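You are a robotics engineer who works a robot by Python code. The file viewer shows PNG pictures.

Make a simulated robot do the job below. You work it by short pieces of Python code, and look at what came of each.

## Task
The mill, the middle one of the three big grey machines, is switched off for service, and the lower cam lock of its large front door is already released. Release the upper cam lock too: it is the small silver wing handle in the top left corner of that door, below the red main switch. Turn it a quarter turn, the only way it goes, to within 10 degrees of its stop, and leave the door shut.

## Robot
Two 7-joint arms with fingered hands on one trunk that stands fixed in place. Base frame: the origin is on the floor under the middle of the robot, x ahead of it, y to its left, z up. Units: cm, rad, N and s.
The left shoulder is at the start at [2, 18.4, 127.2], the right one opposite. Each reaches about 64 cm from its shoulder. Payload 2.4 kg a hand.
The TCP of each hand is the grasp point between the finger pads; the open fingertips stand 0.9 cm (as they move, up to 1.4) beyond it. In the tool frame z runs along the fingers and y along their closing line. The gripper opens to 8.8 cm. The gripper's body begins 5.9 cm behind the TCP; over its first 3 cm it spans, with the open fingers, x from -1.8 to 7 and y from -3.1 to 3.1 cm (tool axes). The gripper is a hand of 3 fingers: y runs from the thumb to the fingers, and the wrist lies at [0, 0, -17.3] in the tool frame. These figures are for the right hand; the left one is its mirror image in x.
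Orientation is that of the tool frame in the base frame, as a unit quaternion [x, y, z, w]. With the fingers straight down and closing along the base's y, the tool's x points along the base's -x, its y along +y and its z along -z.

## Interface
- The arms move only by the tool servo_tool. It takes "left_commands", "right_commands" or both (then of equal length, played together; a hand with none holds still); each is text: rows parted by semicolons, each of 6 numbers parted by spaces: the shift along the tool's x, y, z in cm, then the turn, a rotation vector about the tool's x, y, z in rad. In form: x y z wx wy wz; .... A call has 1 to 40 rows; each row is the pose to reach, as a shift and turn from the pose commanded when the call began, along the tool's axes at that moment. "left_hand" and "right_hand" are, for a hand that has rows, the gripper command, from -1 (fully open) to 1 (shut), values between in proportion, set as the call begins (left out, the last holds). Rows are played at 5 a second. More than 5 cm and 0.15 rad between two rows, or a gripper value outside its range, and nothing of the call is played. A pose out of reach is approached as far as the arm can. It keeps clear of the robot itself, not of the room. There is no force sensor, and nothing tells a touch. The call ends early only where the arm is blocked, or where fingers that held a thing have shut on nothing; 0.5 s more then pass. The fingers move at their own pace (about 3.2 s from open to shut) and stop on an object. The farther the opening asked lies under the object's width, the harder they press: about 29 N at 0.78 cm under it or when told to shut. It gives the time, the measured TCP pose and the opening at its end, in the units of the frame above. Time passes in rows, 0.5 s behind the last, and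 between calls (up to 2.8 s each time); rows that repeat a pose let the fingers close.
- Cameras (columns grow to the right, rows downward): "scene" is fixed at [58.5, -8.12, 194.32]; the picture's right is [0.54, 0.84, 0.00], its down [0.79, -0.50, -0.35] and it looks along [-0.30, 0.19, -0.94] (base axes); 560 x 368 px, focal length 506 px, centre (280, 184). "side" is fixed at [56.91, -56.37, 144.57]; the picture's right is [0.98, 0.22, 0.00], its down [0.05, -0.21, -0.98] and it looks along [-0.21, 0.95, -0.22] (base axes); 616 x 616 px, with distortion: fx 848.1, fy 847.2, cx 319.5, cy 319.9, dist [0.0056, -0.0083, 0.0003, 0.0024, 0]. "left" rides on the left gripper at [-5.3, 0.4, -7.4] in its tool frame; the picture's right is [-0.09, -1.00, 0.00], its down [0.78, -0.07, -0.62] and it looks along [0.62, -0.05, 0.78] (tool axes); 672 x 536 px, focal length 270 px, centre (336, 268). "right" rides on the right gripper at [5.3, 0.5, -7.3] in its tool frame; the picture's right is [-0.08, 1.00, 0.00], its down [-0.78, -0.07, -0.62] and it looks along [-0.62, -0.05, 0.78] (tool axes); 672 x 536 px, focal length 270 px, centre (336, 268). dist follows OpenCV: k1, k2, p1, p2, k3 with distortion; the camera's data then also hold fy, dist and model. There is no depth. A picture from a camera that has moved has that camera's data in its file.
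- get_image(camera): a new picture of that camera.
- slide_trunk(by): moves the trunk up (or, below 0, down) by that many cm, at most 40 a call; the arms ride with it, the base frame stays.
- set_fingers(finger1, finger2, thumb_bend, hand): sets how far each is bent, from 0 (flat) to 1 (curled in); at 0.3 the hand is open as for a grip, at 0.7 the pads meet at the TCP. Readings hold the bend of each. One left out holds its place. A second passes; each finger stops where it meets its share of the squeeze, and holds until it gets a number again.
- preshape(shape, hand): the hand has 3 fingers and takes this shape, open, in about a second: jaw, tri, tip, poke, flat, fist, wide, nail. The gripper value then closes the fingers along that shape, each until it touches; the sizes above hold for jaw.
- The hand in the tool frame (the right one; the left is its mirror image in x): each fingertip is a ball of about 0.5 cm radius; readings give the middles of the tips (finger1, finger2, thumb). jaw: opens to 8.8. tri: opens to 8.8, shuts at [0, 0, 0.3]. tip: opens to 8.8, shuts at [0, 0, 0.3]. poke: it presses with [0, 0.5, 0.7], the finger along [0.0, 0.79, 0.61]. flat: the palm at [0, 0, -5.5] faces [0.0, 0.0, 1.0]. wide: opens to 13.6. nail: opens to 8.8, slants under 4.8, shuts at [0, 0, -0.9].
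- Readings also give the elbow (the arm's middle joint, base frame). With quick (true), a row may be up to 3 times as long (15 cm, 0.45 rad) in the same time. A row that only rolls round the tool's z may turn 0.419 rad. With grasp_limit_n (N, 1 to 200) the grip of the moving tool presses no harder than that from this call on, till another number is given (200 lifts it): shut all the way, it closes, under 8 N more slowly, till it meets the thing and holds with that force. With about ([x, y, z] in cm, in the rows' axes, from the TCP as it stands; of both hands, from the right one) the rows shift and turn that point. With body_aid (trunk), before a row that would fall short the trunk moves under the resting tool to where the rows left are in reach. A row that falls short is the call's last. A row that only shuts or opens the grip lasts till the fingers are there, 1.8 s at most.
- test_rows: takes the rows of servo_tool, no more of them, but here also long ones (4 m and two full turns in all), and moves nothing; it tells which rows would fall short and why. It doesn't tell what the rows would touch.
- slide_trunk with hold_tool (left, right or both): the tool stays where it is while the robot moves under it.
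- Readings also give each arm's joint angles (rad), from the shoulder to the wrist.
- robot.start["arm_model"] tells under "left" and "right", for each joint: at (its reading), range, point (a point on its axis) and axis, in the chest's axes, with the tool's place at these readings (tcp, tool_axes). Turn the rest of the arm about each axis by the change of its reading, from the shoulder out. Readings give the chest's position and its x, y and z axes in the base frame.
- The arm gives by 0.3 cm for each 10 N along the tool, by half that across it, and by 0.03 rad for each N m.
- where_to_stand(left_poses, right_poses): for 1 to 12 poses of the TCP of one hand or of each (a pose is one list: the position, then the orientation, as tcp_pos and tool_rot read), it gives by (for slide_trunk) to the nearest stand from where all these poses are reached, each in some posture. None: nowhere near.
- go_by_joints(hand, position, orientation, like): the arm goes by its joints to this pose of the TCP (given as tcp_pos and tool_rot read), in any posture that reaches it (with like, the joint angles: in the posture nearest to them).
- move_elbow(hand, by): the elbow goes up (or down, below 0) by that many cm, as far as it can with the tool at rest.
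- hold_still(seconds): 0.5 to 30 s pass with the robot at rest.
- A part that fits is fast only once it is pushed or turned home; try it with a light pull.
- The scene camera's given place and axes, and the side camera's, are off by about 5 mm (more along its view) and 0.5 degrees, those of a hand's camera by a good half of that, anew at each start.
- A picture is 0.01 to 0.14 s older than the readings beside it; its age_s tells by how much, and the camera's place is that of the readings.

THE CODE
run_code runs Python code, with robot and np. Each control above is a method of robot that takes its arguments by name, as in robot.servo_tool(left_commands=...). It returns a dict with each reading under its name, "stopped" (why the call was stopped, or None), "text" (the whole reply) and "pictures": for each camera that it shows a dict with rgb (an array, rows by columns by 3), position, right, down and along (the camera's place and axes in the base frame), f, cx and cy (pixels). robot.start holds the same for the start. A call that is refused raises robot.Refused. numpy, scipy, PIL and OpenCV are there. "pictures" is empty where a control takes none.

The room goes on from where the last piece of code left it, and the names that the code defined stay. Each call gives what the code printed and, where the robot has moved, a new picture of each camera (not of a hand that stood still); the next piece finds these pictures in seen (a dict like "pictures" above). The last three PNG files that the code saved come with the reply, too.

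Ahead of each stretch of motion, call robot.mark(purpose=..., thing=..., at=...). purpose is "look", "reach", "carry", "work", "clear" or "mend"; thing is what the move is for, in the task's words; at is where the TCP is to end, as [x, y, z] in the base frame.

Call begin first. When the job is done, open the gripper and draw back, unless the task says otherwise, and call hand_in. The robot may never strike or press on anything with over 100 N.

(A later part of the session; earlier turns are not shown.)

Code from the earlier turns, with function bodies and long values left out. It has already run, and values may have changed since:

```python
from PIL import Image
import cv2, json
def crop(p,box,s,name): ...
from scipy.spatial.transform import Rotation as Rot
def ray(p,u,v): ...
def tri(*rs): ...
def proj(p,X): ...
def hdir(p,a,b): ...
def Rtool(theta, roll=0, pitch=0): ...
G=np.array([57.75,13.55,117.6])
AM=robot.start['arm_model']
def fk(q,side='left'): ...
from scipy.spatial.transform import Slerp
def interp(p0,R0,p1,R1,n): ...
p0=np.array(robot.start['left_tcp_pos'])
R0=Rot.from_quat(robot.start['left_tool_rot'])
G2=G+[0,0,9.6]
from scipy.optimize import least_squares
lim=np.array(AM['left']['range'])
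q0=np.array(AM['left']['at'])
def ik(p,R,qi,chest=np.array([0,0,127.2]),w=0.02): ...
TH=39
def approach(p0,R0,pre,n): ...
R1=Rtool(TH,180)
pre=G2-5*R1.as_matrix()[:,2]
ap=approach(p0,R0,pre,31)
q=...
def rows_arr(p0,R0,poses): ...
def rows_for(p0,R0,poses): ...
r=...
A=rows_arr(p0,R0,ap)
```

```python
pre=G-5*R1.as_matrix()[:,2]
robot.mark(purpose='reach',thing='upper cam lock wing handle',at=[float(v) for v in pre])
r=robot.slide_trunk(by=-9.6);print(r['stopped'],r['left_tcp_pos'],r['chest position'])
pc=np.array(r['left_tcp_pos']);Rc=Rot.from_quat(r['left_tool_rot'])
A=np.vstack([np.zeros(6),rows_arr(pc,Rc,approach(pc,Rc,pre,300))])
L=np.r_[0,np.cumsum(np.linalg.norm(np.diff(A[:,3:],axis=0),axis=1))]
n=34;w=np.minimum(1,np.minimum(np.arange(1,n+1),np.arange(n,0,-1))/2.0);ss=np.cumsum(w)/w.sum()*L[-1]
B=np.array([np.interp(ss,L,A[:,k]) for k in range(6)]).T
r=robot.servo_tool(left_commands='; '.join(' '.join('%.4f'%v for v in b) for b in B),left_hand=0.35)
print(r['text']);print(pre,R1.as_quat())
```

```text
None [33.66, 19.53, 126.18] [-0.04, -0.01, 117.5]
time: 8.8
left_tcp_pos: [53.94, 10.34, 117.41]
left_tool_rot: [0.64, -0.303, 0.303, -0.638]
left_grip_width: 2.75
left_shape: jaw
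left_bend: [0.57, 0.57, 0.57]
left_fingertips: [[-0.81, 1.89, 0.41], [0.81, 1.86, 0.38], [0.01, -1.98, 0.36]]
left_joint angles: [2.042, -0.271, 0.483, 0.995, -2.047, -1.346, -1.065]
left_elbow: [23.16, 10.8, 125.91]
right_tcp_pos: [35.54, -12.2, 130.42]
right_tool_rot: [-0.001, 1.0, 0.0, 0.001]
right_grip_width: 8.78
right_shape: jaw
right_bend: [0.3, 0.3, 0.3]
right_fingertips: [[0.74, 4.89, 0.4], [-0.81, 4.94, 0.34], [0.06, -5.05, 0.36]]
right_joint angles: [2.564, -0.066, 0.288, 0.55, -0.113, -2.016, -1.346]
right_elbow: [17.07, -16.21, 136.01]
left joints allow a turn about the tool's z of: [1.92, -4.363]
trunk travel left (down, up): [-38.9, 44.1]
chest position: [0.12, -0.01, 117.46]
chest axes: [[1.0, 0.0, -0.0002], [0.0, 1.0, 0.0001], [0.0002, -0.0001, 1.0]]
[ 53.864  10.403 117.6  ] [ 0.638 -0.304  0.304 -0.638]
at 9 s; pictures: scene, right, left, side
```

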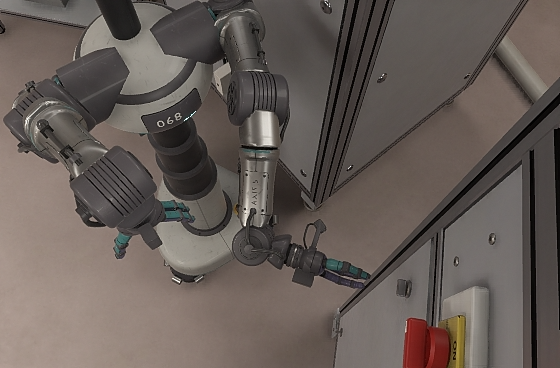

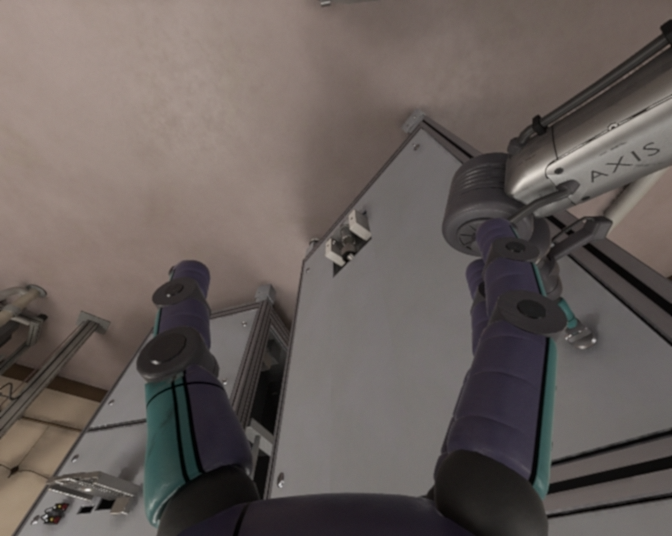

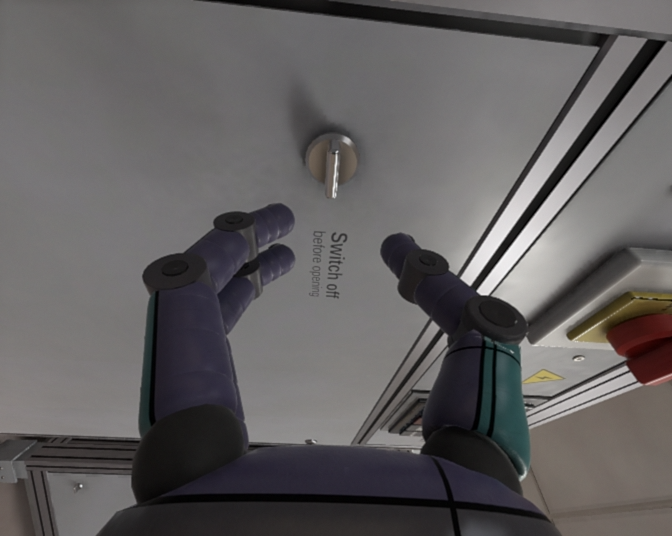

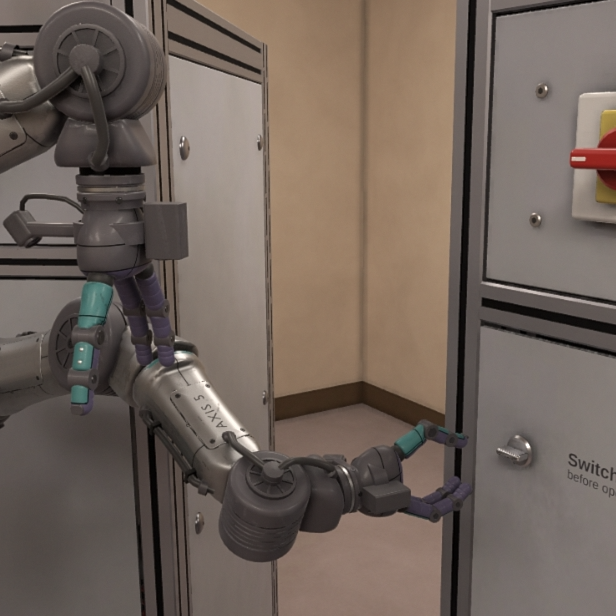

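```python
r1=r;V1=dict(seen)
def pose(r): return np.array(r['left_tcp_pos']),Rot.from_quat(r['left_tool_rot'])
def tips(r):
    p,R=pose(r);return p+R.apply(np.array(r['left_fingertips']))
def over(p,box,s,name,balls=(),lines=(),gain=1.0,off=(0,0)):
    im=Image.fromarray(p['rgb']).crop(box);im=np.array(im.resize((im.width*s,im.height*s),Image.BICUBIC))
    im=np.clip(im*gain,0,255).astype(np.uint8)
    f=lambda X:tuple(int(round(v)) for v in (proj(p,X)+off-box[:2])*s)
    for X,rad in balls:
        cv2.circle(im,f(X),int(rad*p['f']/((X-p['position'])@p['along'])*s),(0,255,0),1)
    for l in lines:
        for a,b in zip(l,l[1:]):cv2.line(im,f(a),f(b),(255,255,0),1)
    Image.fromarray(im).save(name)
T=tips(r1);print(T)
bl=[(t,0.5) for t in T]
over(V1['side'],(420,410,550,520),9,'a.png',bl,gain=1.5)
over(V1['scene'],(330,250,420,310),13,'b.png',bl,gain=1.6)
over(V1['left'],(240,115,440,295),6,'c.png',bl,gain=1.4)
print({a:b for a,b in V1['left'].items() if a!='rgb'})
```

```text
[[ 53.743  11.222 115.518]
 [ 54.745   9.949 115.55 ]
 [ 54.227  10.565 119.389]]
{'position': array([ 44.79,   9.83, 116.95]), 'right': array([-0.054,  0.067,  0.996]), 'down': array([ 0.011, -0.998,  0.068]), 'along': array([0.999, 0.014, 0.053]), 'f': 269.9, 'cx': 336.0, 'cy': 268.0, 'age_s': 0.044}
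at 9 s; pictures: a.png, b.png, c.png
```

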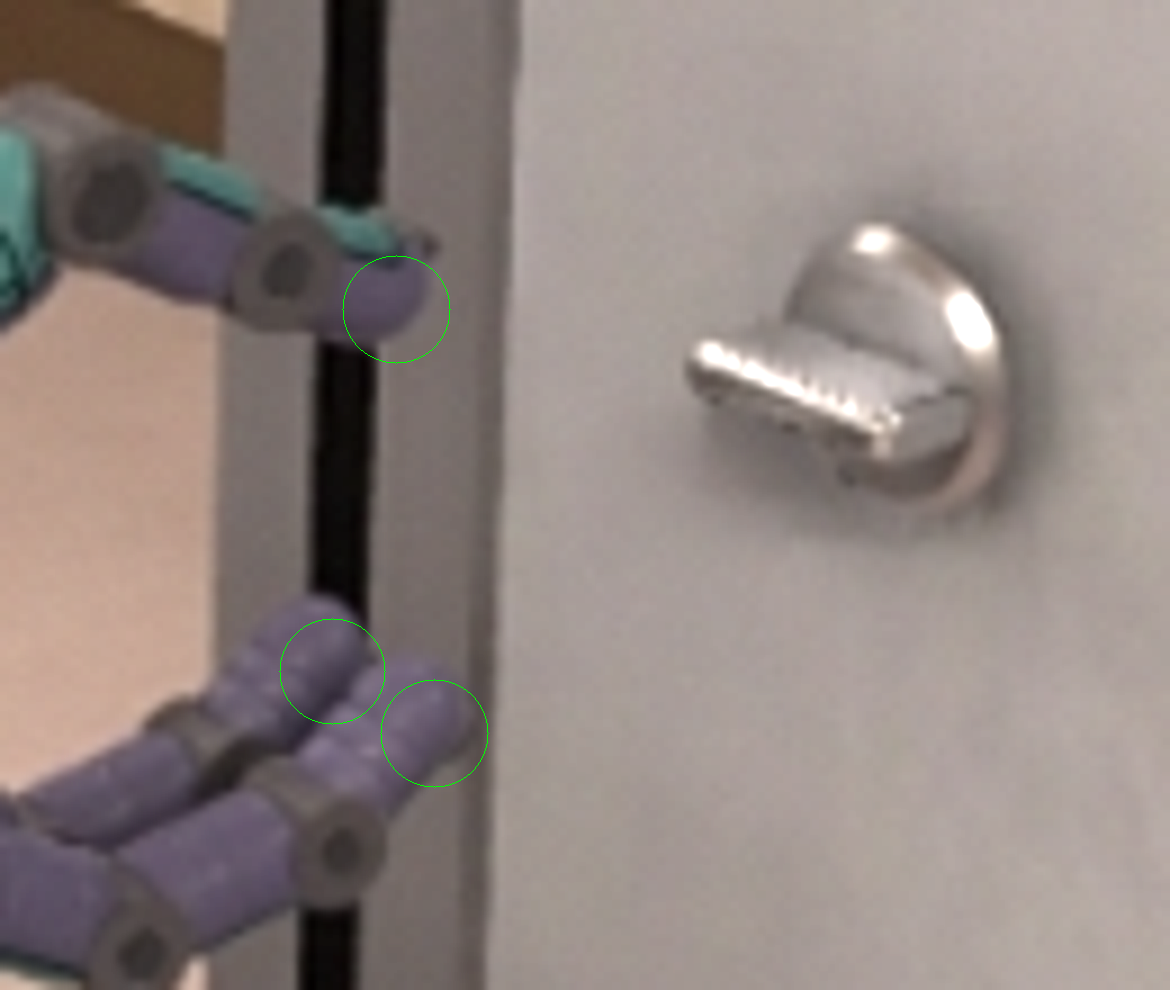

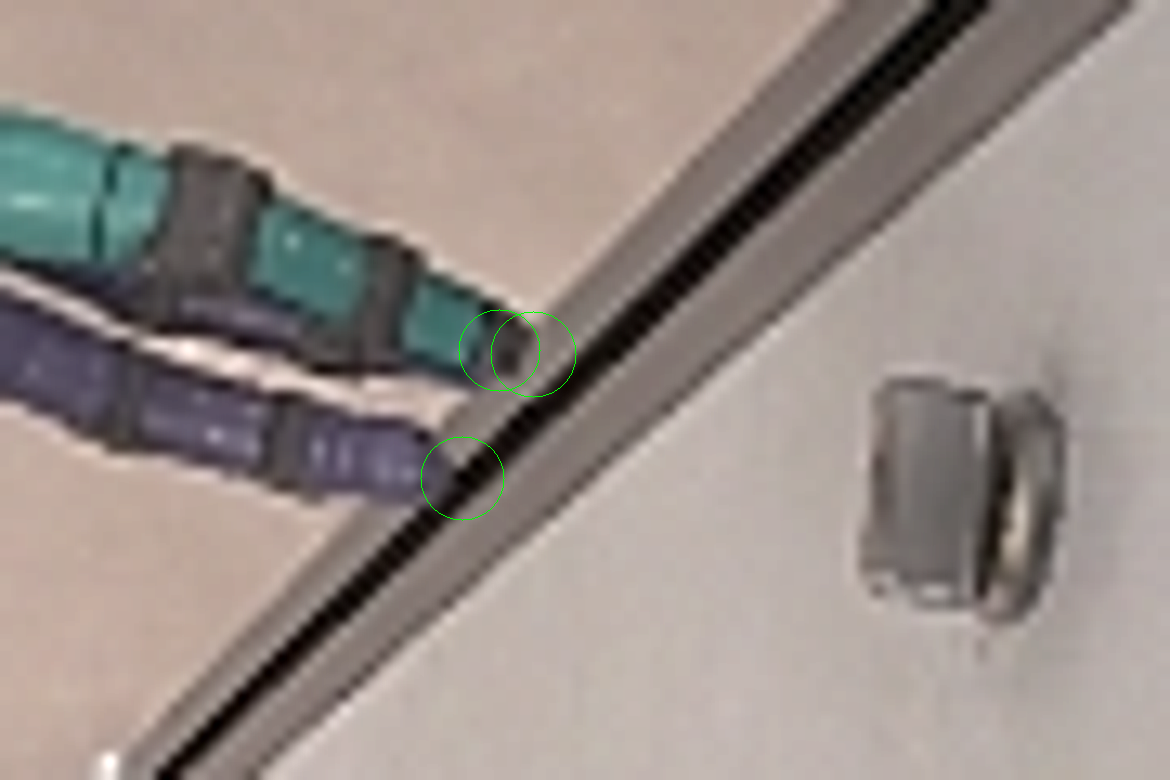

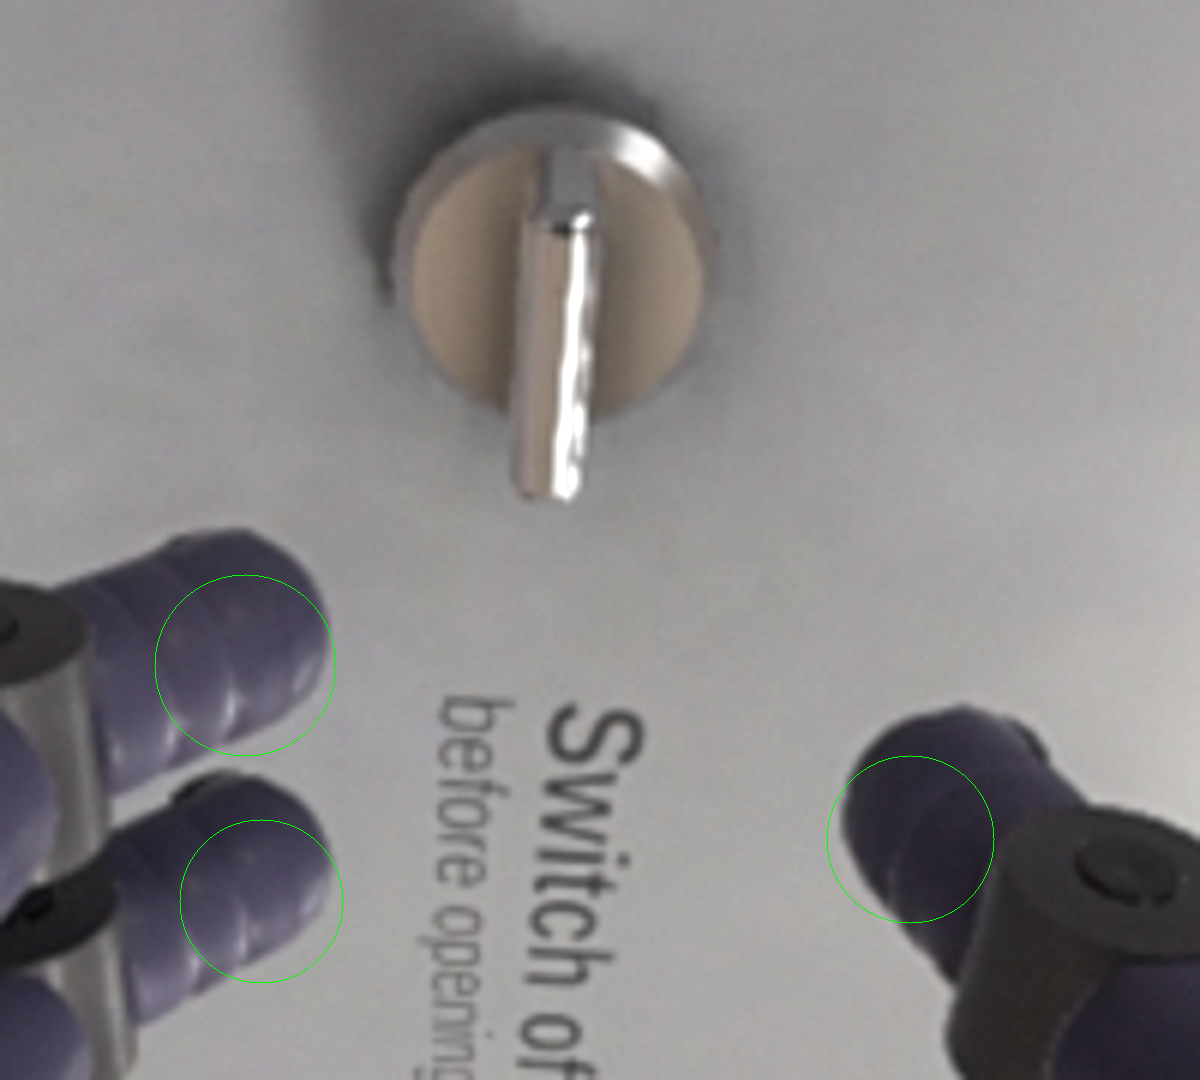

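```python
def corr(p,dr,dd):
    q=dict(p);q['position']=p['position']-dr*p['right']-dd*p['down'];return q
Tm=T.mean(0);CO={}
for k,o in {'side':(-1.9,-2.2),'scene':(-2.7,-0.6),'left':(0.3,-7)}.items():
    p=V1[k];z=(Tm-p['position'])@p['along'];CO[k]=np.array(o)*z/p['f']
print(CO)
def cc(V): return {k:corr(V[k],*CO[k]) for k in CO if k in V}
C1=cc(V1)
nrm=np.array([np.cos(np.radians(48.1)),np.sin(np.radians(48.1)),0]);rt=np.array([nrm[1],-nrm[0],0]);up=np.array([0,0,1.])
def dc(X): return np.array([(X-G)@rt,(X-G)@nrm,X[2]-G[2]])
for k,(a,b,c) in {'FL':((333.8,152),(496.9,451.1),(397.3,279.3)),'FR':((331.3,197.8),(518,458.3),(396.3,295.3))}.items():
    X,e=tri(ray(C1['left'],*a),ray(C1['side'],*b),ray(C1['scene'],*c));X2,e2=tri(ray(C1['left'],*a),ray(C1['side'],*b));print(k,X,e,dc(X),dc(X2),e2)
X,e=tri(ray(C1['left'],332.7,163.8),ray(C1['side'],420+880/9,410+367/9));print('disc',X,e,dc(X))
def model(Cc,rad=1.3,L=1.22,dep=1.4,th=0.25,ang=0):
    a=np.radians(ang);u=rt*np.cos(a)+up*np.sin(a);v=-rt*np.sin(a)+up*np.cos(a)
    ls=[[Cc+rad*(rt*np.cos(t)+up*np.sin(t)) for t in np.linspace(0,2*np.pi,40)]]
    for s in (-1,1): ls.append([Cc+s*th*v+x*L*u-d*dep*nrm for x,d in ((-1,0),(1,0),(1,1),(-1,1),(-1,0))])
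    return ls
M=model(X)
over(C1['side'],(480,415,560,485),12,'a.png',bl,M,gain=1.5)
over(C1['scene'],(350,255,420,310),14,'b.png',bl,M,gain=1.6)
over(C1['left'],(240,115,440,295),6,'c.png',bl,M,gain=1.4)
```

```text
{'side': array([-0.158, -0.183]), 'scene': array([-0.413, -0.092]), 'left': array([ 0.01 , -0.245])}
FL [ 56.89   14.798 117.162] [0.16, 0.17, 0.2] [-1.474  0.355 -0.438] [-1.516  0.636 -0.454] [0.0, 0.0]
FR [ 58.705  13.219 117.241] [0.17, 0.14, 0.21] [ 0.932  0.391 -0.359] [ 0.877  0.627 -0.369] [0.03, 0.03]
disc [ 58.818  15.222 117.204] [0.05, 0.05] [-0.322  1.958 -0.396]
at 9 s; pictures: a.png, b.png, c.png
```

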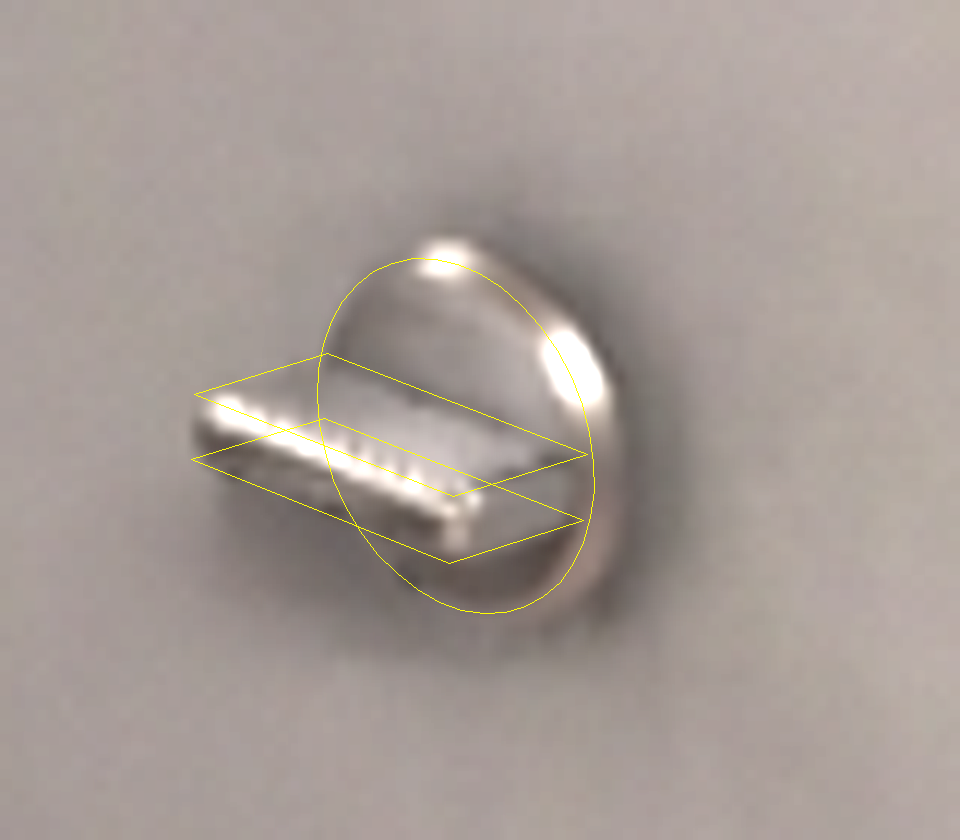

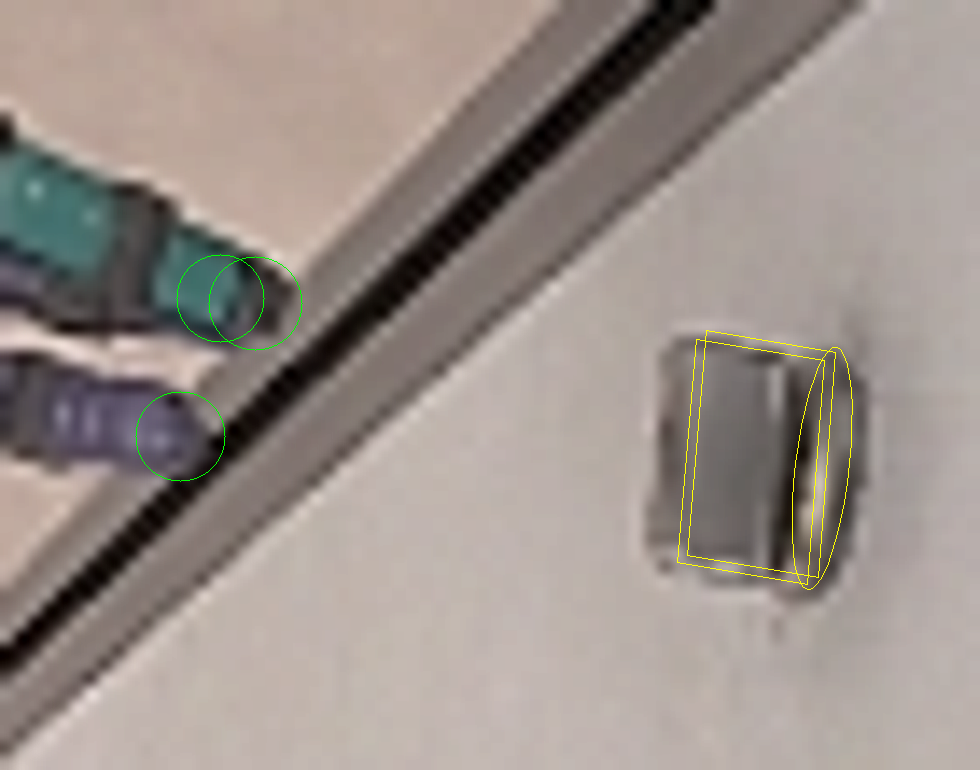

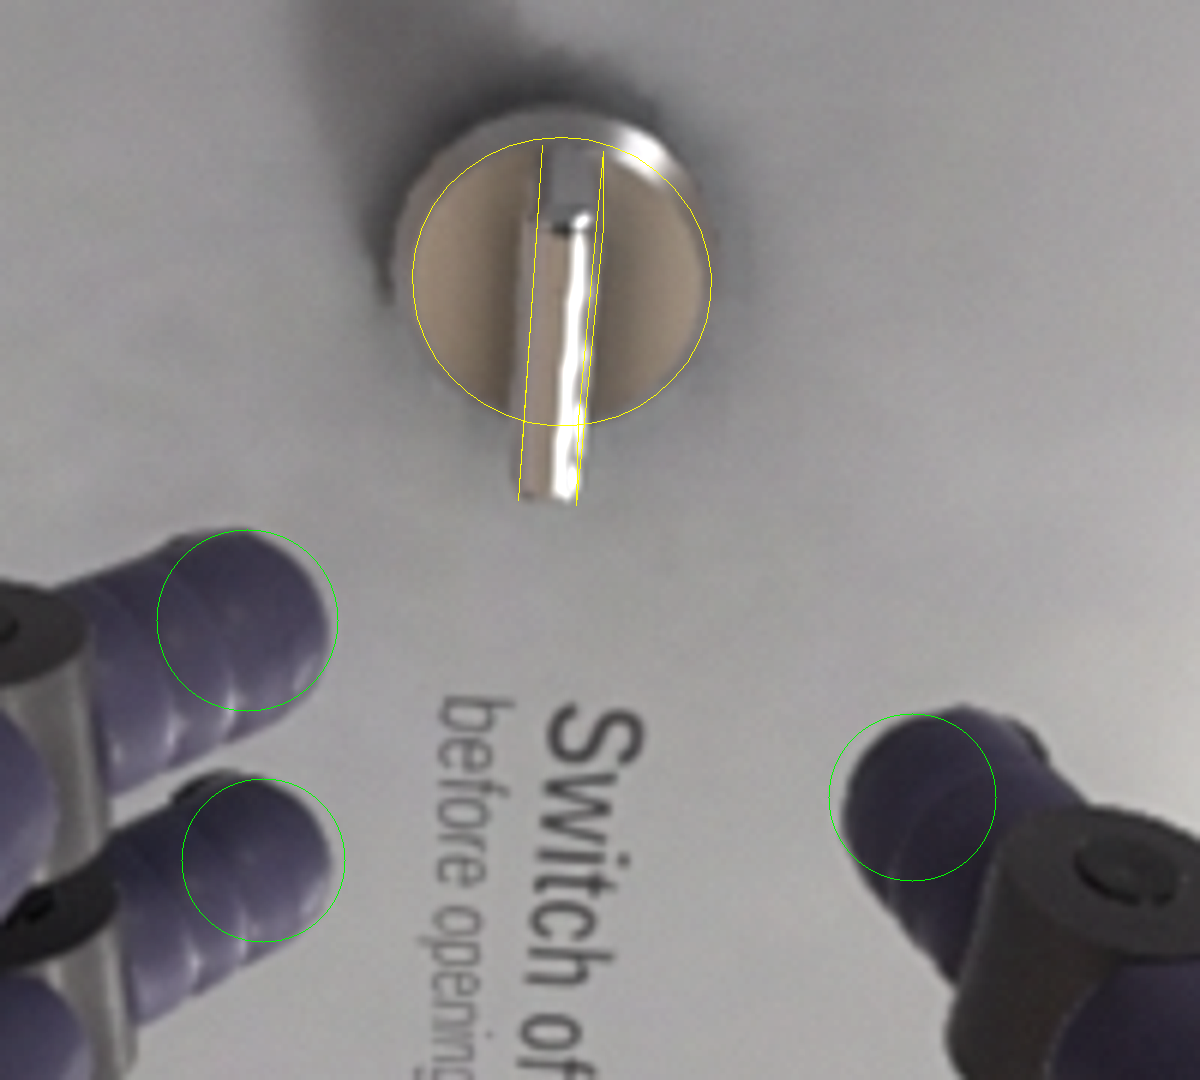

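```python
CC=G-0.3*rt+1.82*nrm-0.41*up
TH=41;Rg=Rtool(TH,180);zg=Rg.as_matrix()[:,2]
Pg=CC-0.78*nrm-0.35*zg
pc,Rc=pose(r1)
s=Slerp([0,1],Rot.concatenate([Rc,Rg]))
poses=[(pc+(Pg-pc)*t,s(t)) for t in (0.15,0.4,0.65,0.83,0.95,1)]
ok=True
for sg in (-1,1):
    t=robot.test_rows(left_commands=rows_for(pc,Rc,poses+[(Pg+0.25*nrm,Rtool(TH,180+sg*a)) for a in range(0,101,10)]));print(t['text']);ok&='every row is in reach' in t['text']
if ok:
    robot.mark(purpose='reach',thing='upper cam lock wing handle',at=[float(v) for v in Pg])
    r2=robot.servo_tool(left_commands=rows_for(pc,Rc,poses),left_hand=0.6);print(r2['text'][:420],Pg,Rg.as_quat())
```

```text
every row is in reach
left fingertips at the last pose, as now bent (base frame): [[59.7, 13.3, 116.9], [59.5, 13.5, 118.5], [57.0, 16.2, 117.0]]
every row is in reach
left fingertips at the last pose, as now bent (base frame): [[57.3, 16.1, 118.5], [57.1, 16.3, 116.9], [59.6, 13.2, 117.0]]
time: 10.3
left_tcp_pos: [57.99, 14.44, 117.34]
left_tool_rot: [-0.641, 0.295, -0.296, 0.644]
left_grip_width: 1.66
left_shape: jaw
left_bend: [0.62, 0.62, 0.62]
left_fingertips: [[-0.9, 1.43, 0.37], [0.81, 1.39, 0.36], [-0.05, -1.54, 0.31]]
left_joint angles: [1.841, -0.239, 0.412, 0.592, -2.053, -1.175, -1.246]
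left_elbow: [24.81, 11.81, 121.19]
right_tcp_pos: [35.55, -12.19, 130.43]
right_tool_rot: [-0.001, 1.0, 0 [ 57.957  14.295 117.19 ] [ 0.643 -0.293  0.293 -0.643]
at 10 s; pictures: scene, left, side
```

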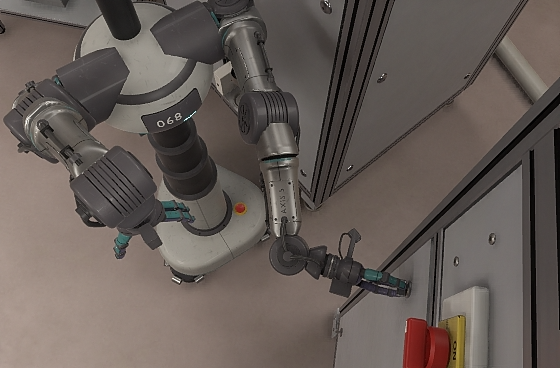

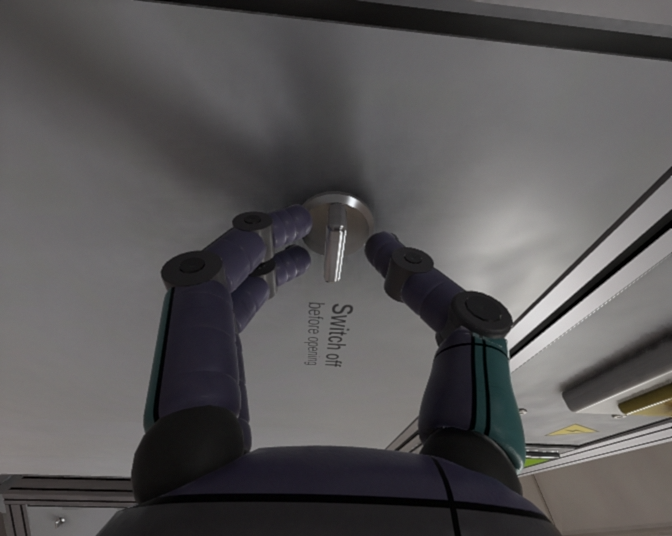

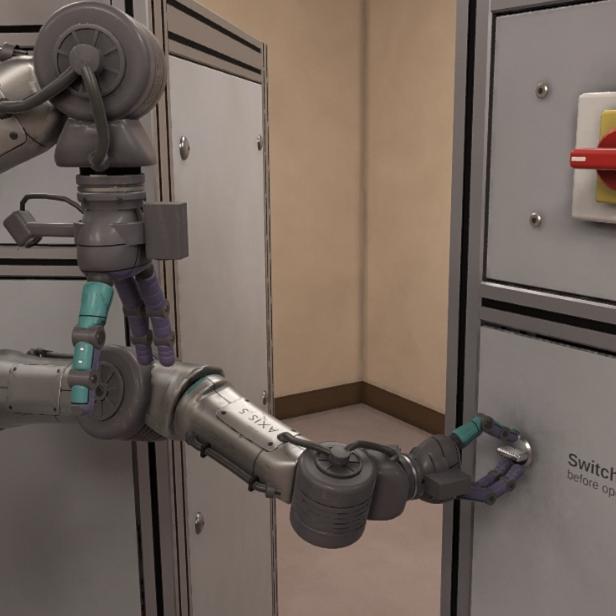

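```python
V2=dict(seen)
def show(V,r,ang=0,mod=True):
    C=cc(V);bl=[(t,0.5) for t in tips(r)] if mod else [];M=model(CC,1.25,1.2,1.35,0.25,ang) if mod else []
    over(C['side'],(470,415,550,490),12,'a.png',bl,M,gain=1.7)
    over(C['scene'],(360,260,420,315),14,'b.png',bl,M,gain=1.9)
    over(C['left'],(260,175,420,305),7,'c.png',bl,M,gain=2.0)
show(V2,r2);print([dc(t) for t in tips(r2)])
```

```text
[array([-1.26 ,  1.313, -1.688]), array([ 0.434,  1.08 , -1.649]), array([-0.425,  1.13 ,  1.281])]
at 10 s; pictures: a.png, b.png, c.png
```

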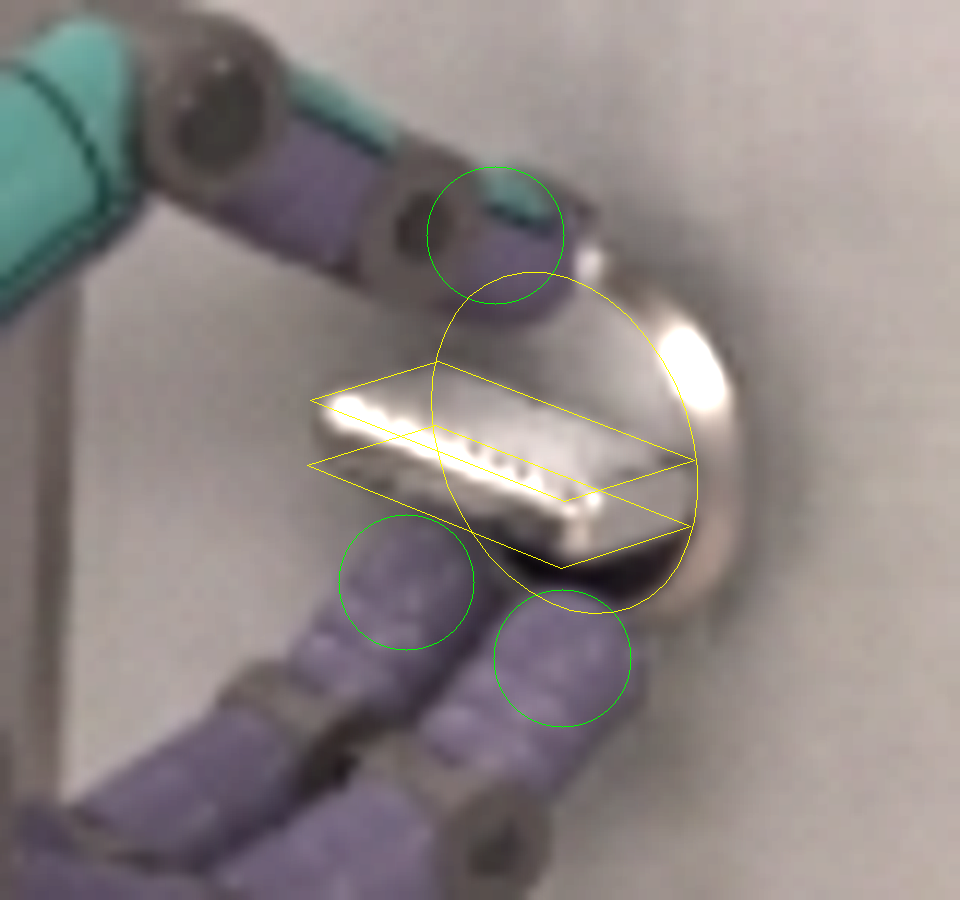

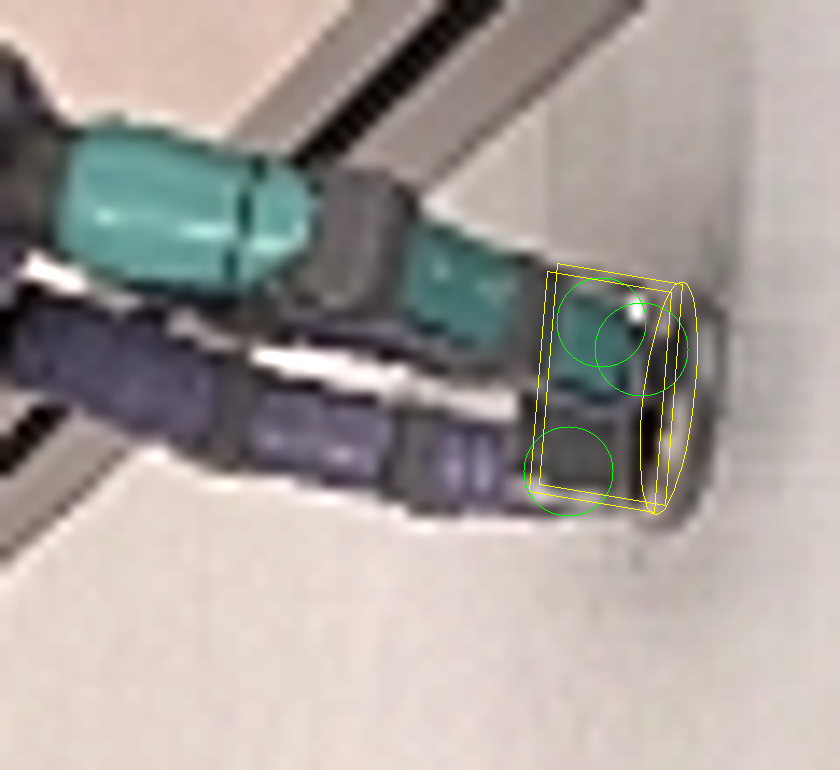

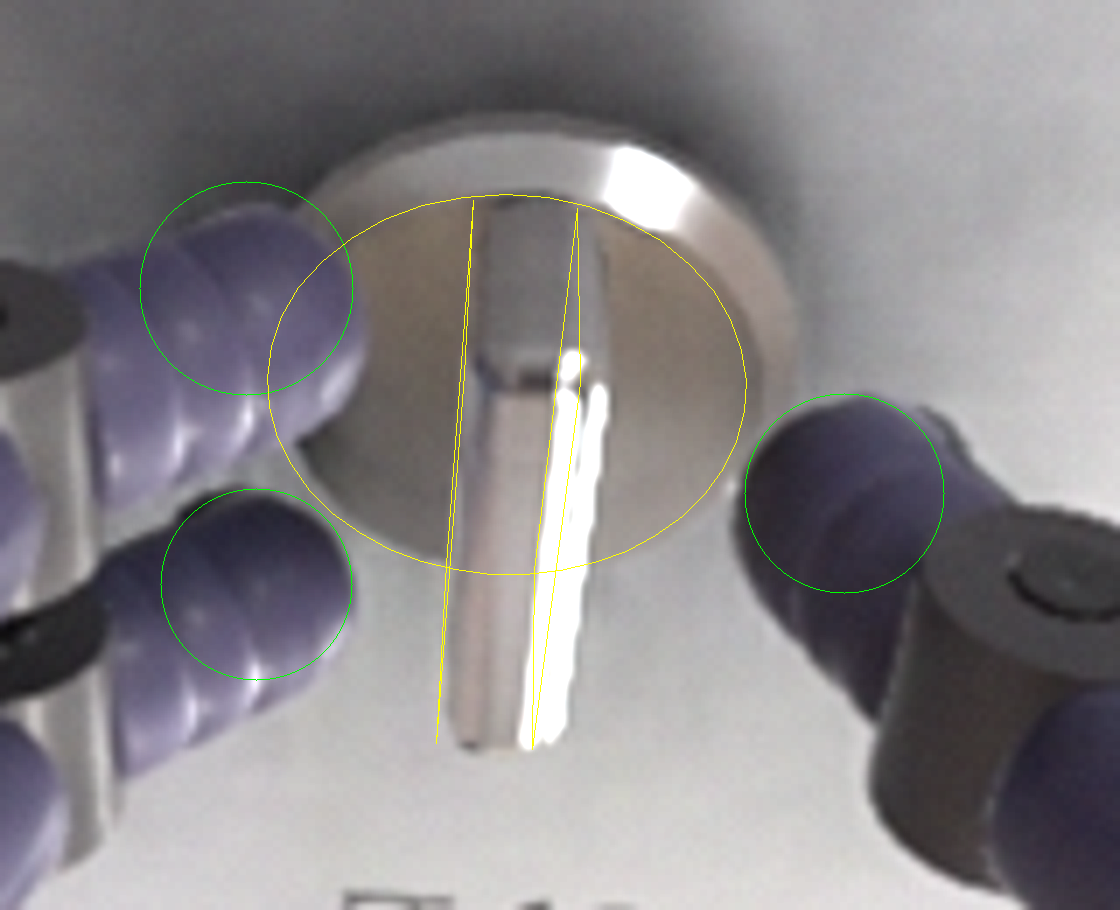

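```python
robot.mark(purpose='reach',thing='upper cam lock wing handle',at=[float(v) for v in Pg])
r3=robot.servo_tool(left_commands='; '.join(['0.03 0.07 0 0 0 0']*4),left_hand=1,grasp_limit_n=20);print(r3['text'][:380],r3['stopped'])
def grab():
    return {k:robot.get_image(camera=k)['pictures'][k] for k in ('side','scene','left')}
V3=grab();show(V3,r3)
```

```text
time: 12.9
left_tcp_pos: [58.02, 14.31, 117.2]
left_tool_rot: [-0.641, 0.295, -0.296, 0.644]
left_grip_width: 0.15
left_shape: jaw
left_bend: [0.69, 0.69, 0.69]
left_fingertips: [[-0.79, 0.62, 0.46], [0.77, 0.62, 0.45], [0.02, -0.57, 0.23]]
left_joint angles: [1.85, -0.237, 0.41, 0.613, -2.053, -1.182, -1.236]
left_elbow: [24.71, 11.92, 121.5]
right_tcp_pos: [35.58, -12.21, 130 None
at 13 s; pictures: scene, left, side, a.png, b.png, c.png
```

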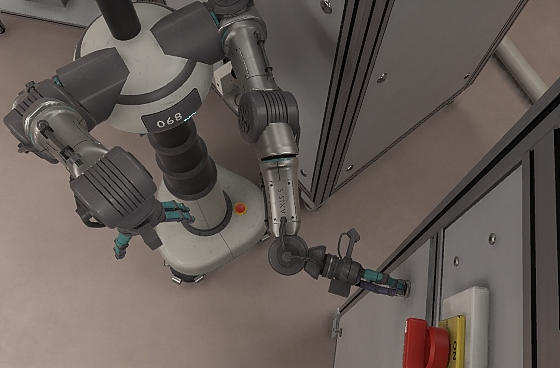

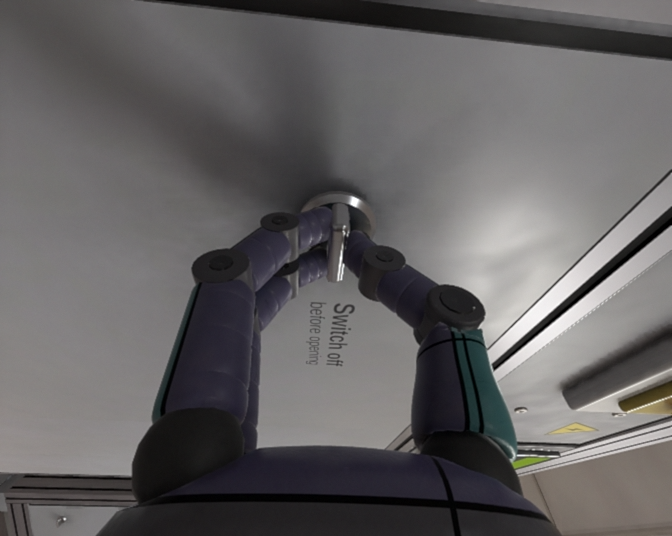

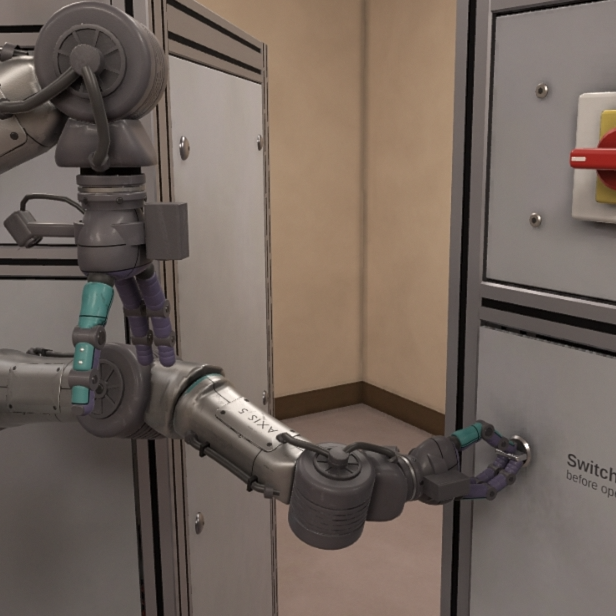

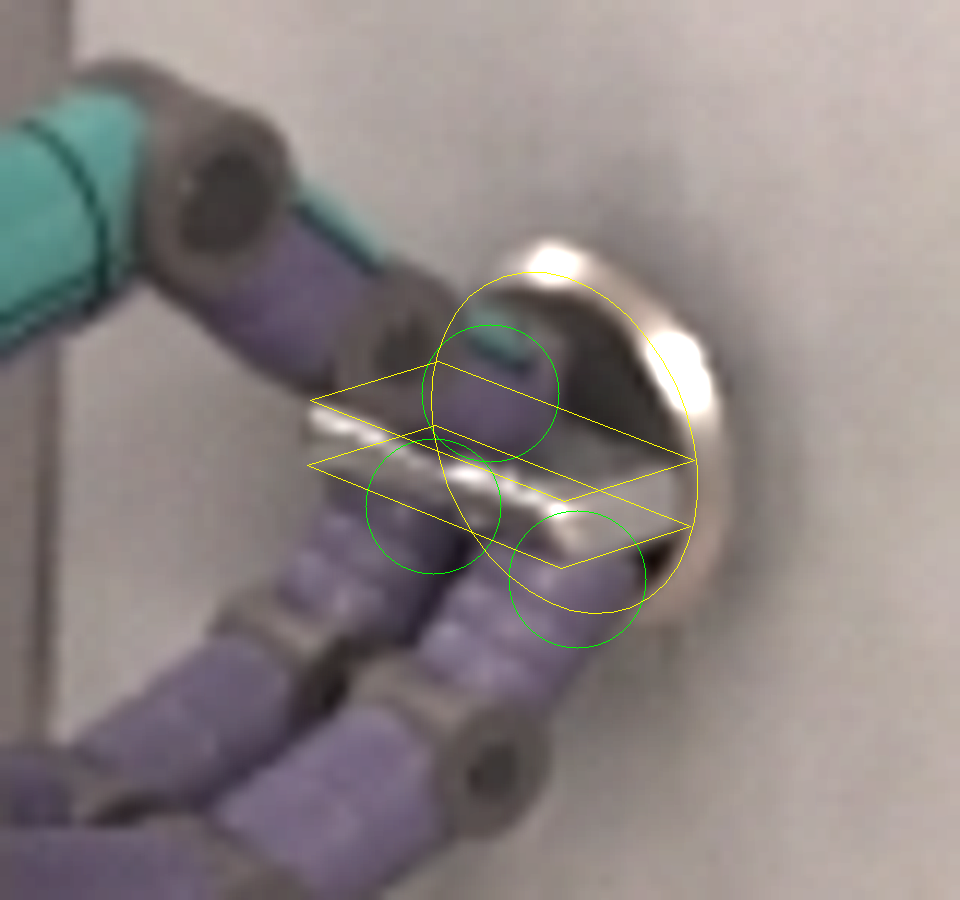

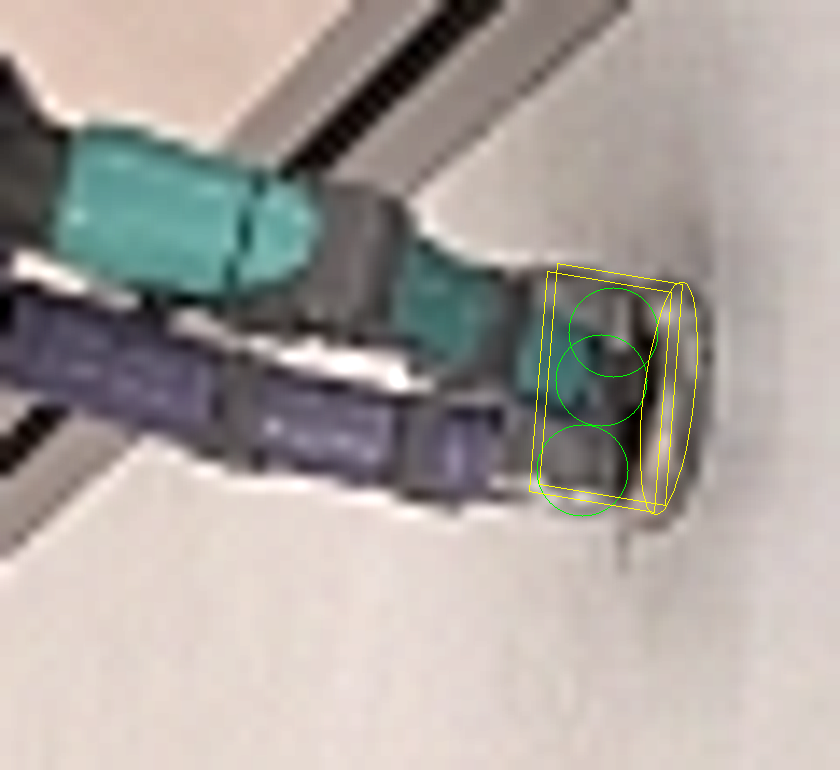

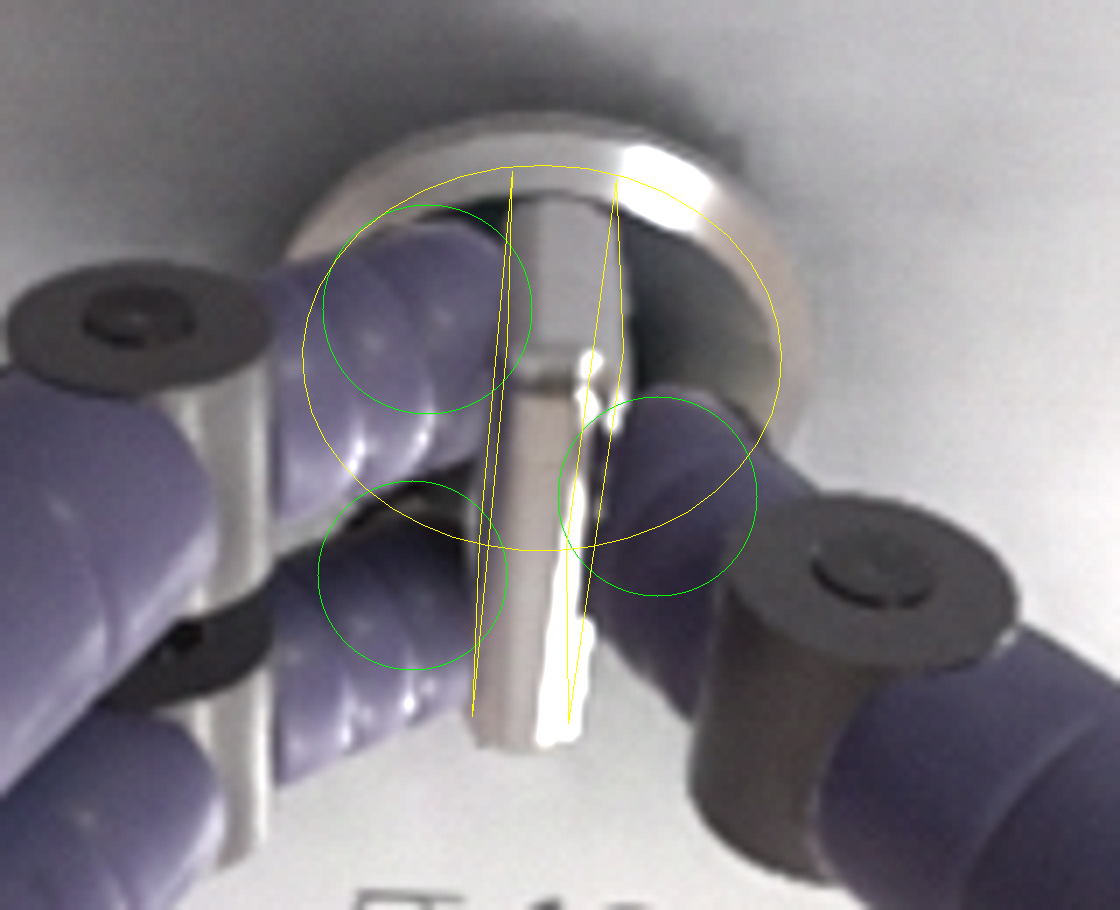

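```python
robot.mark(purpose='work',thing='upper cam lock wing handle',at=[float(v) for v in Pg])
r4=robot.servo_tool(left_commands='; '.join('0 0 %.3f 0 0 %.4f'%(0.05*t,-0.245*t) for t in (0.25,0.5,0.75,1)));print(r4['text'][:380],r4['stopped'])
V4=grab();show(V4,r4,14);print(np.degrees((Rg.inv()*pose(r4)[1]).as_rotvec()))
```

```text
time: 14.1
left_tcp_pos: [57.98, 14.28, 117.19]
left_tool_rot: [0.674, -0.214, 0.37, -0.602]
left_grip_width: 0.1
left_shape: jaw
left_bend: [0.7, 0.69, 0.69]
left_fingertips: [[-0.81, 0.51, 0.34], [0.8, 0.75, 0.41], [0.02, -0.57, 0.23]]
left_joint angles: [1.845, -0.239, 0.421, 0.602, -2.056, -1.189, -1.0]
left_elbow: [24.69, 11.77, 121.57]
right_tcp_pos: [35.59, -12.22, 130.5 None
[ -0.067   0.184 -13.961]
at 14 s; pictures: scene, left, side, a.png, b.png, c.png
```

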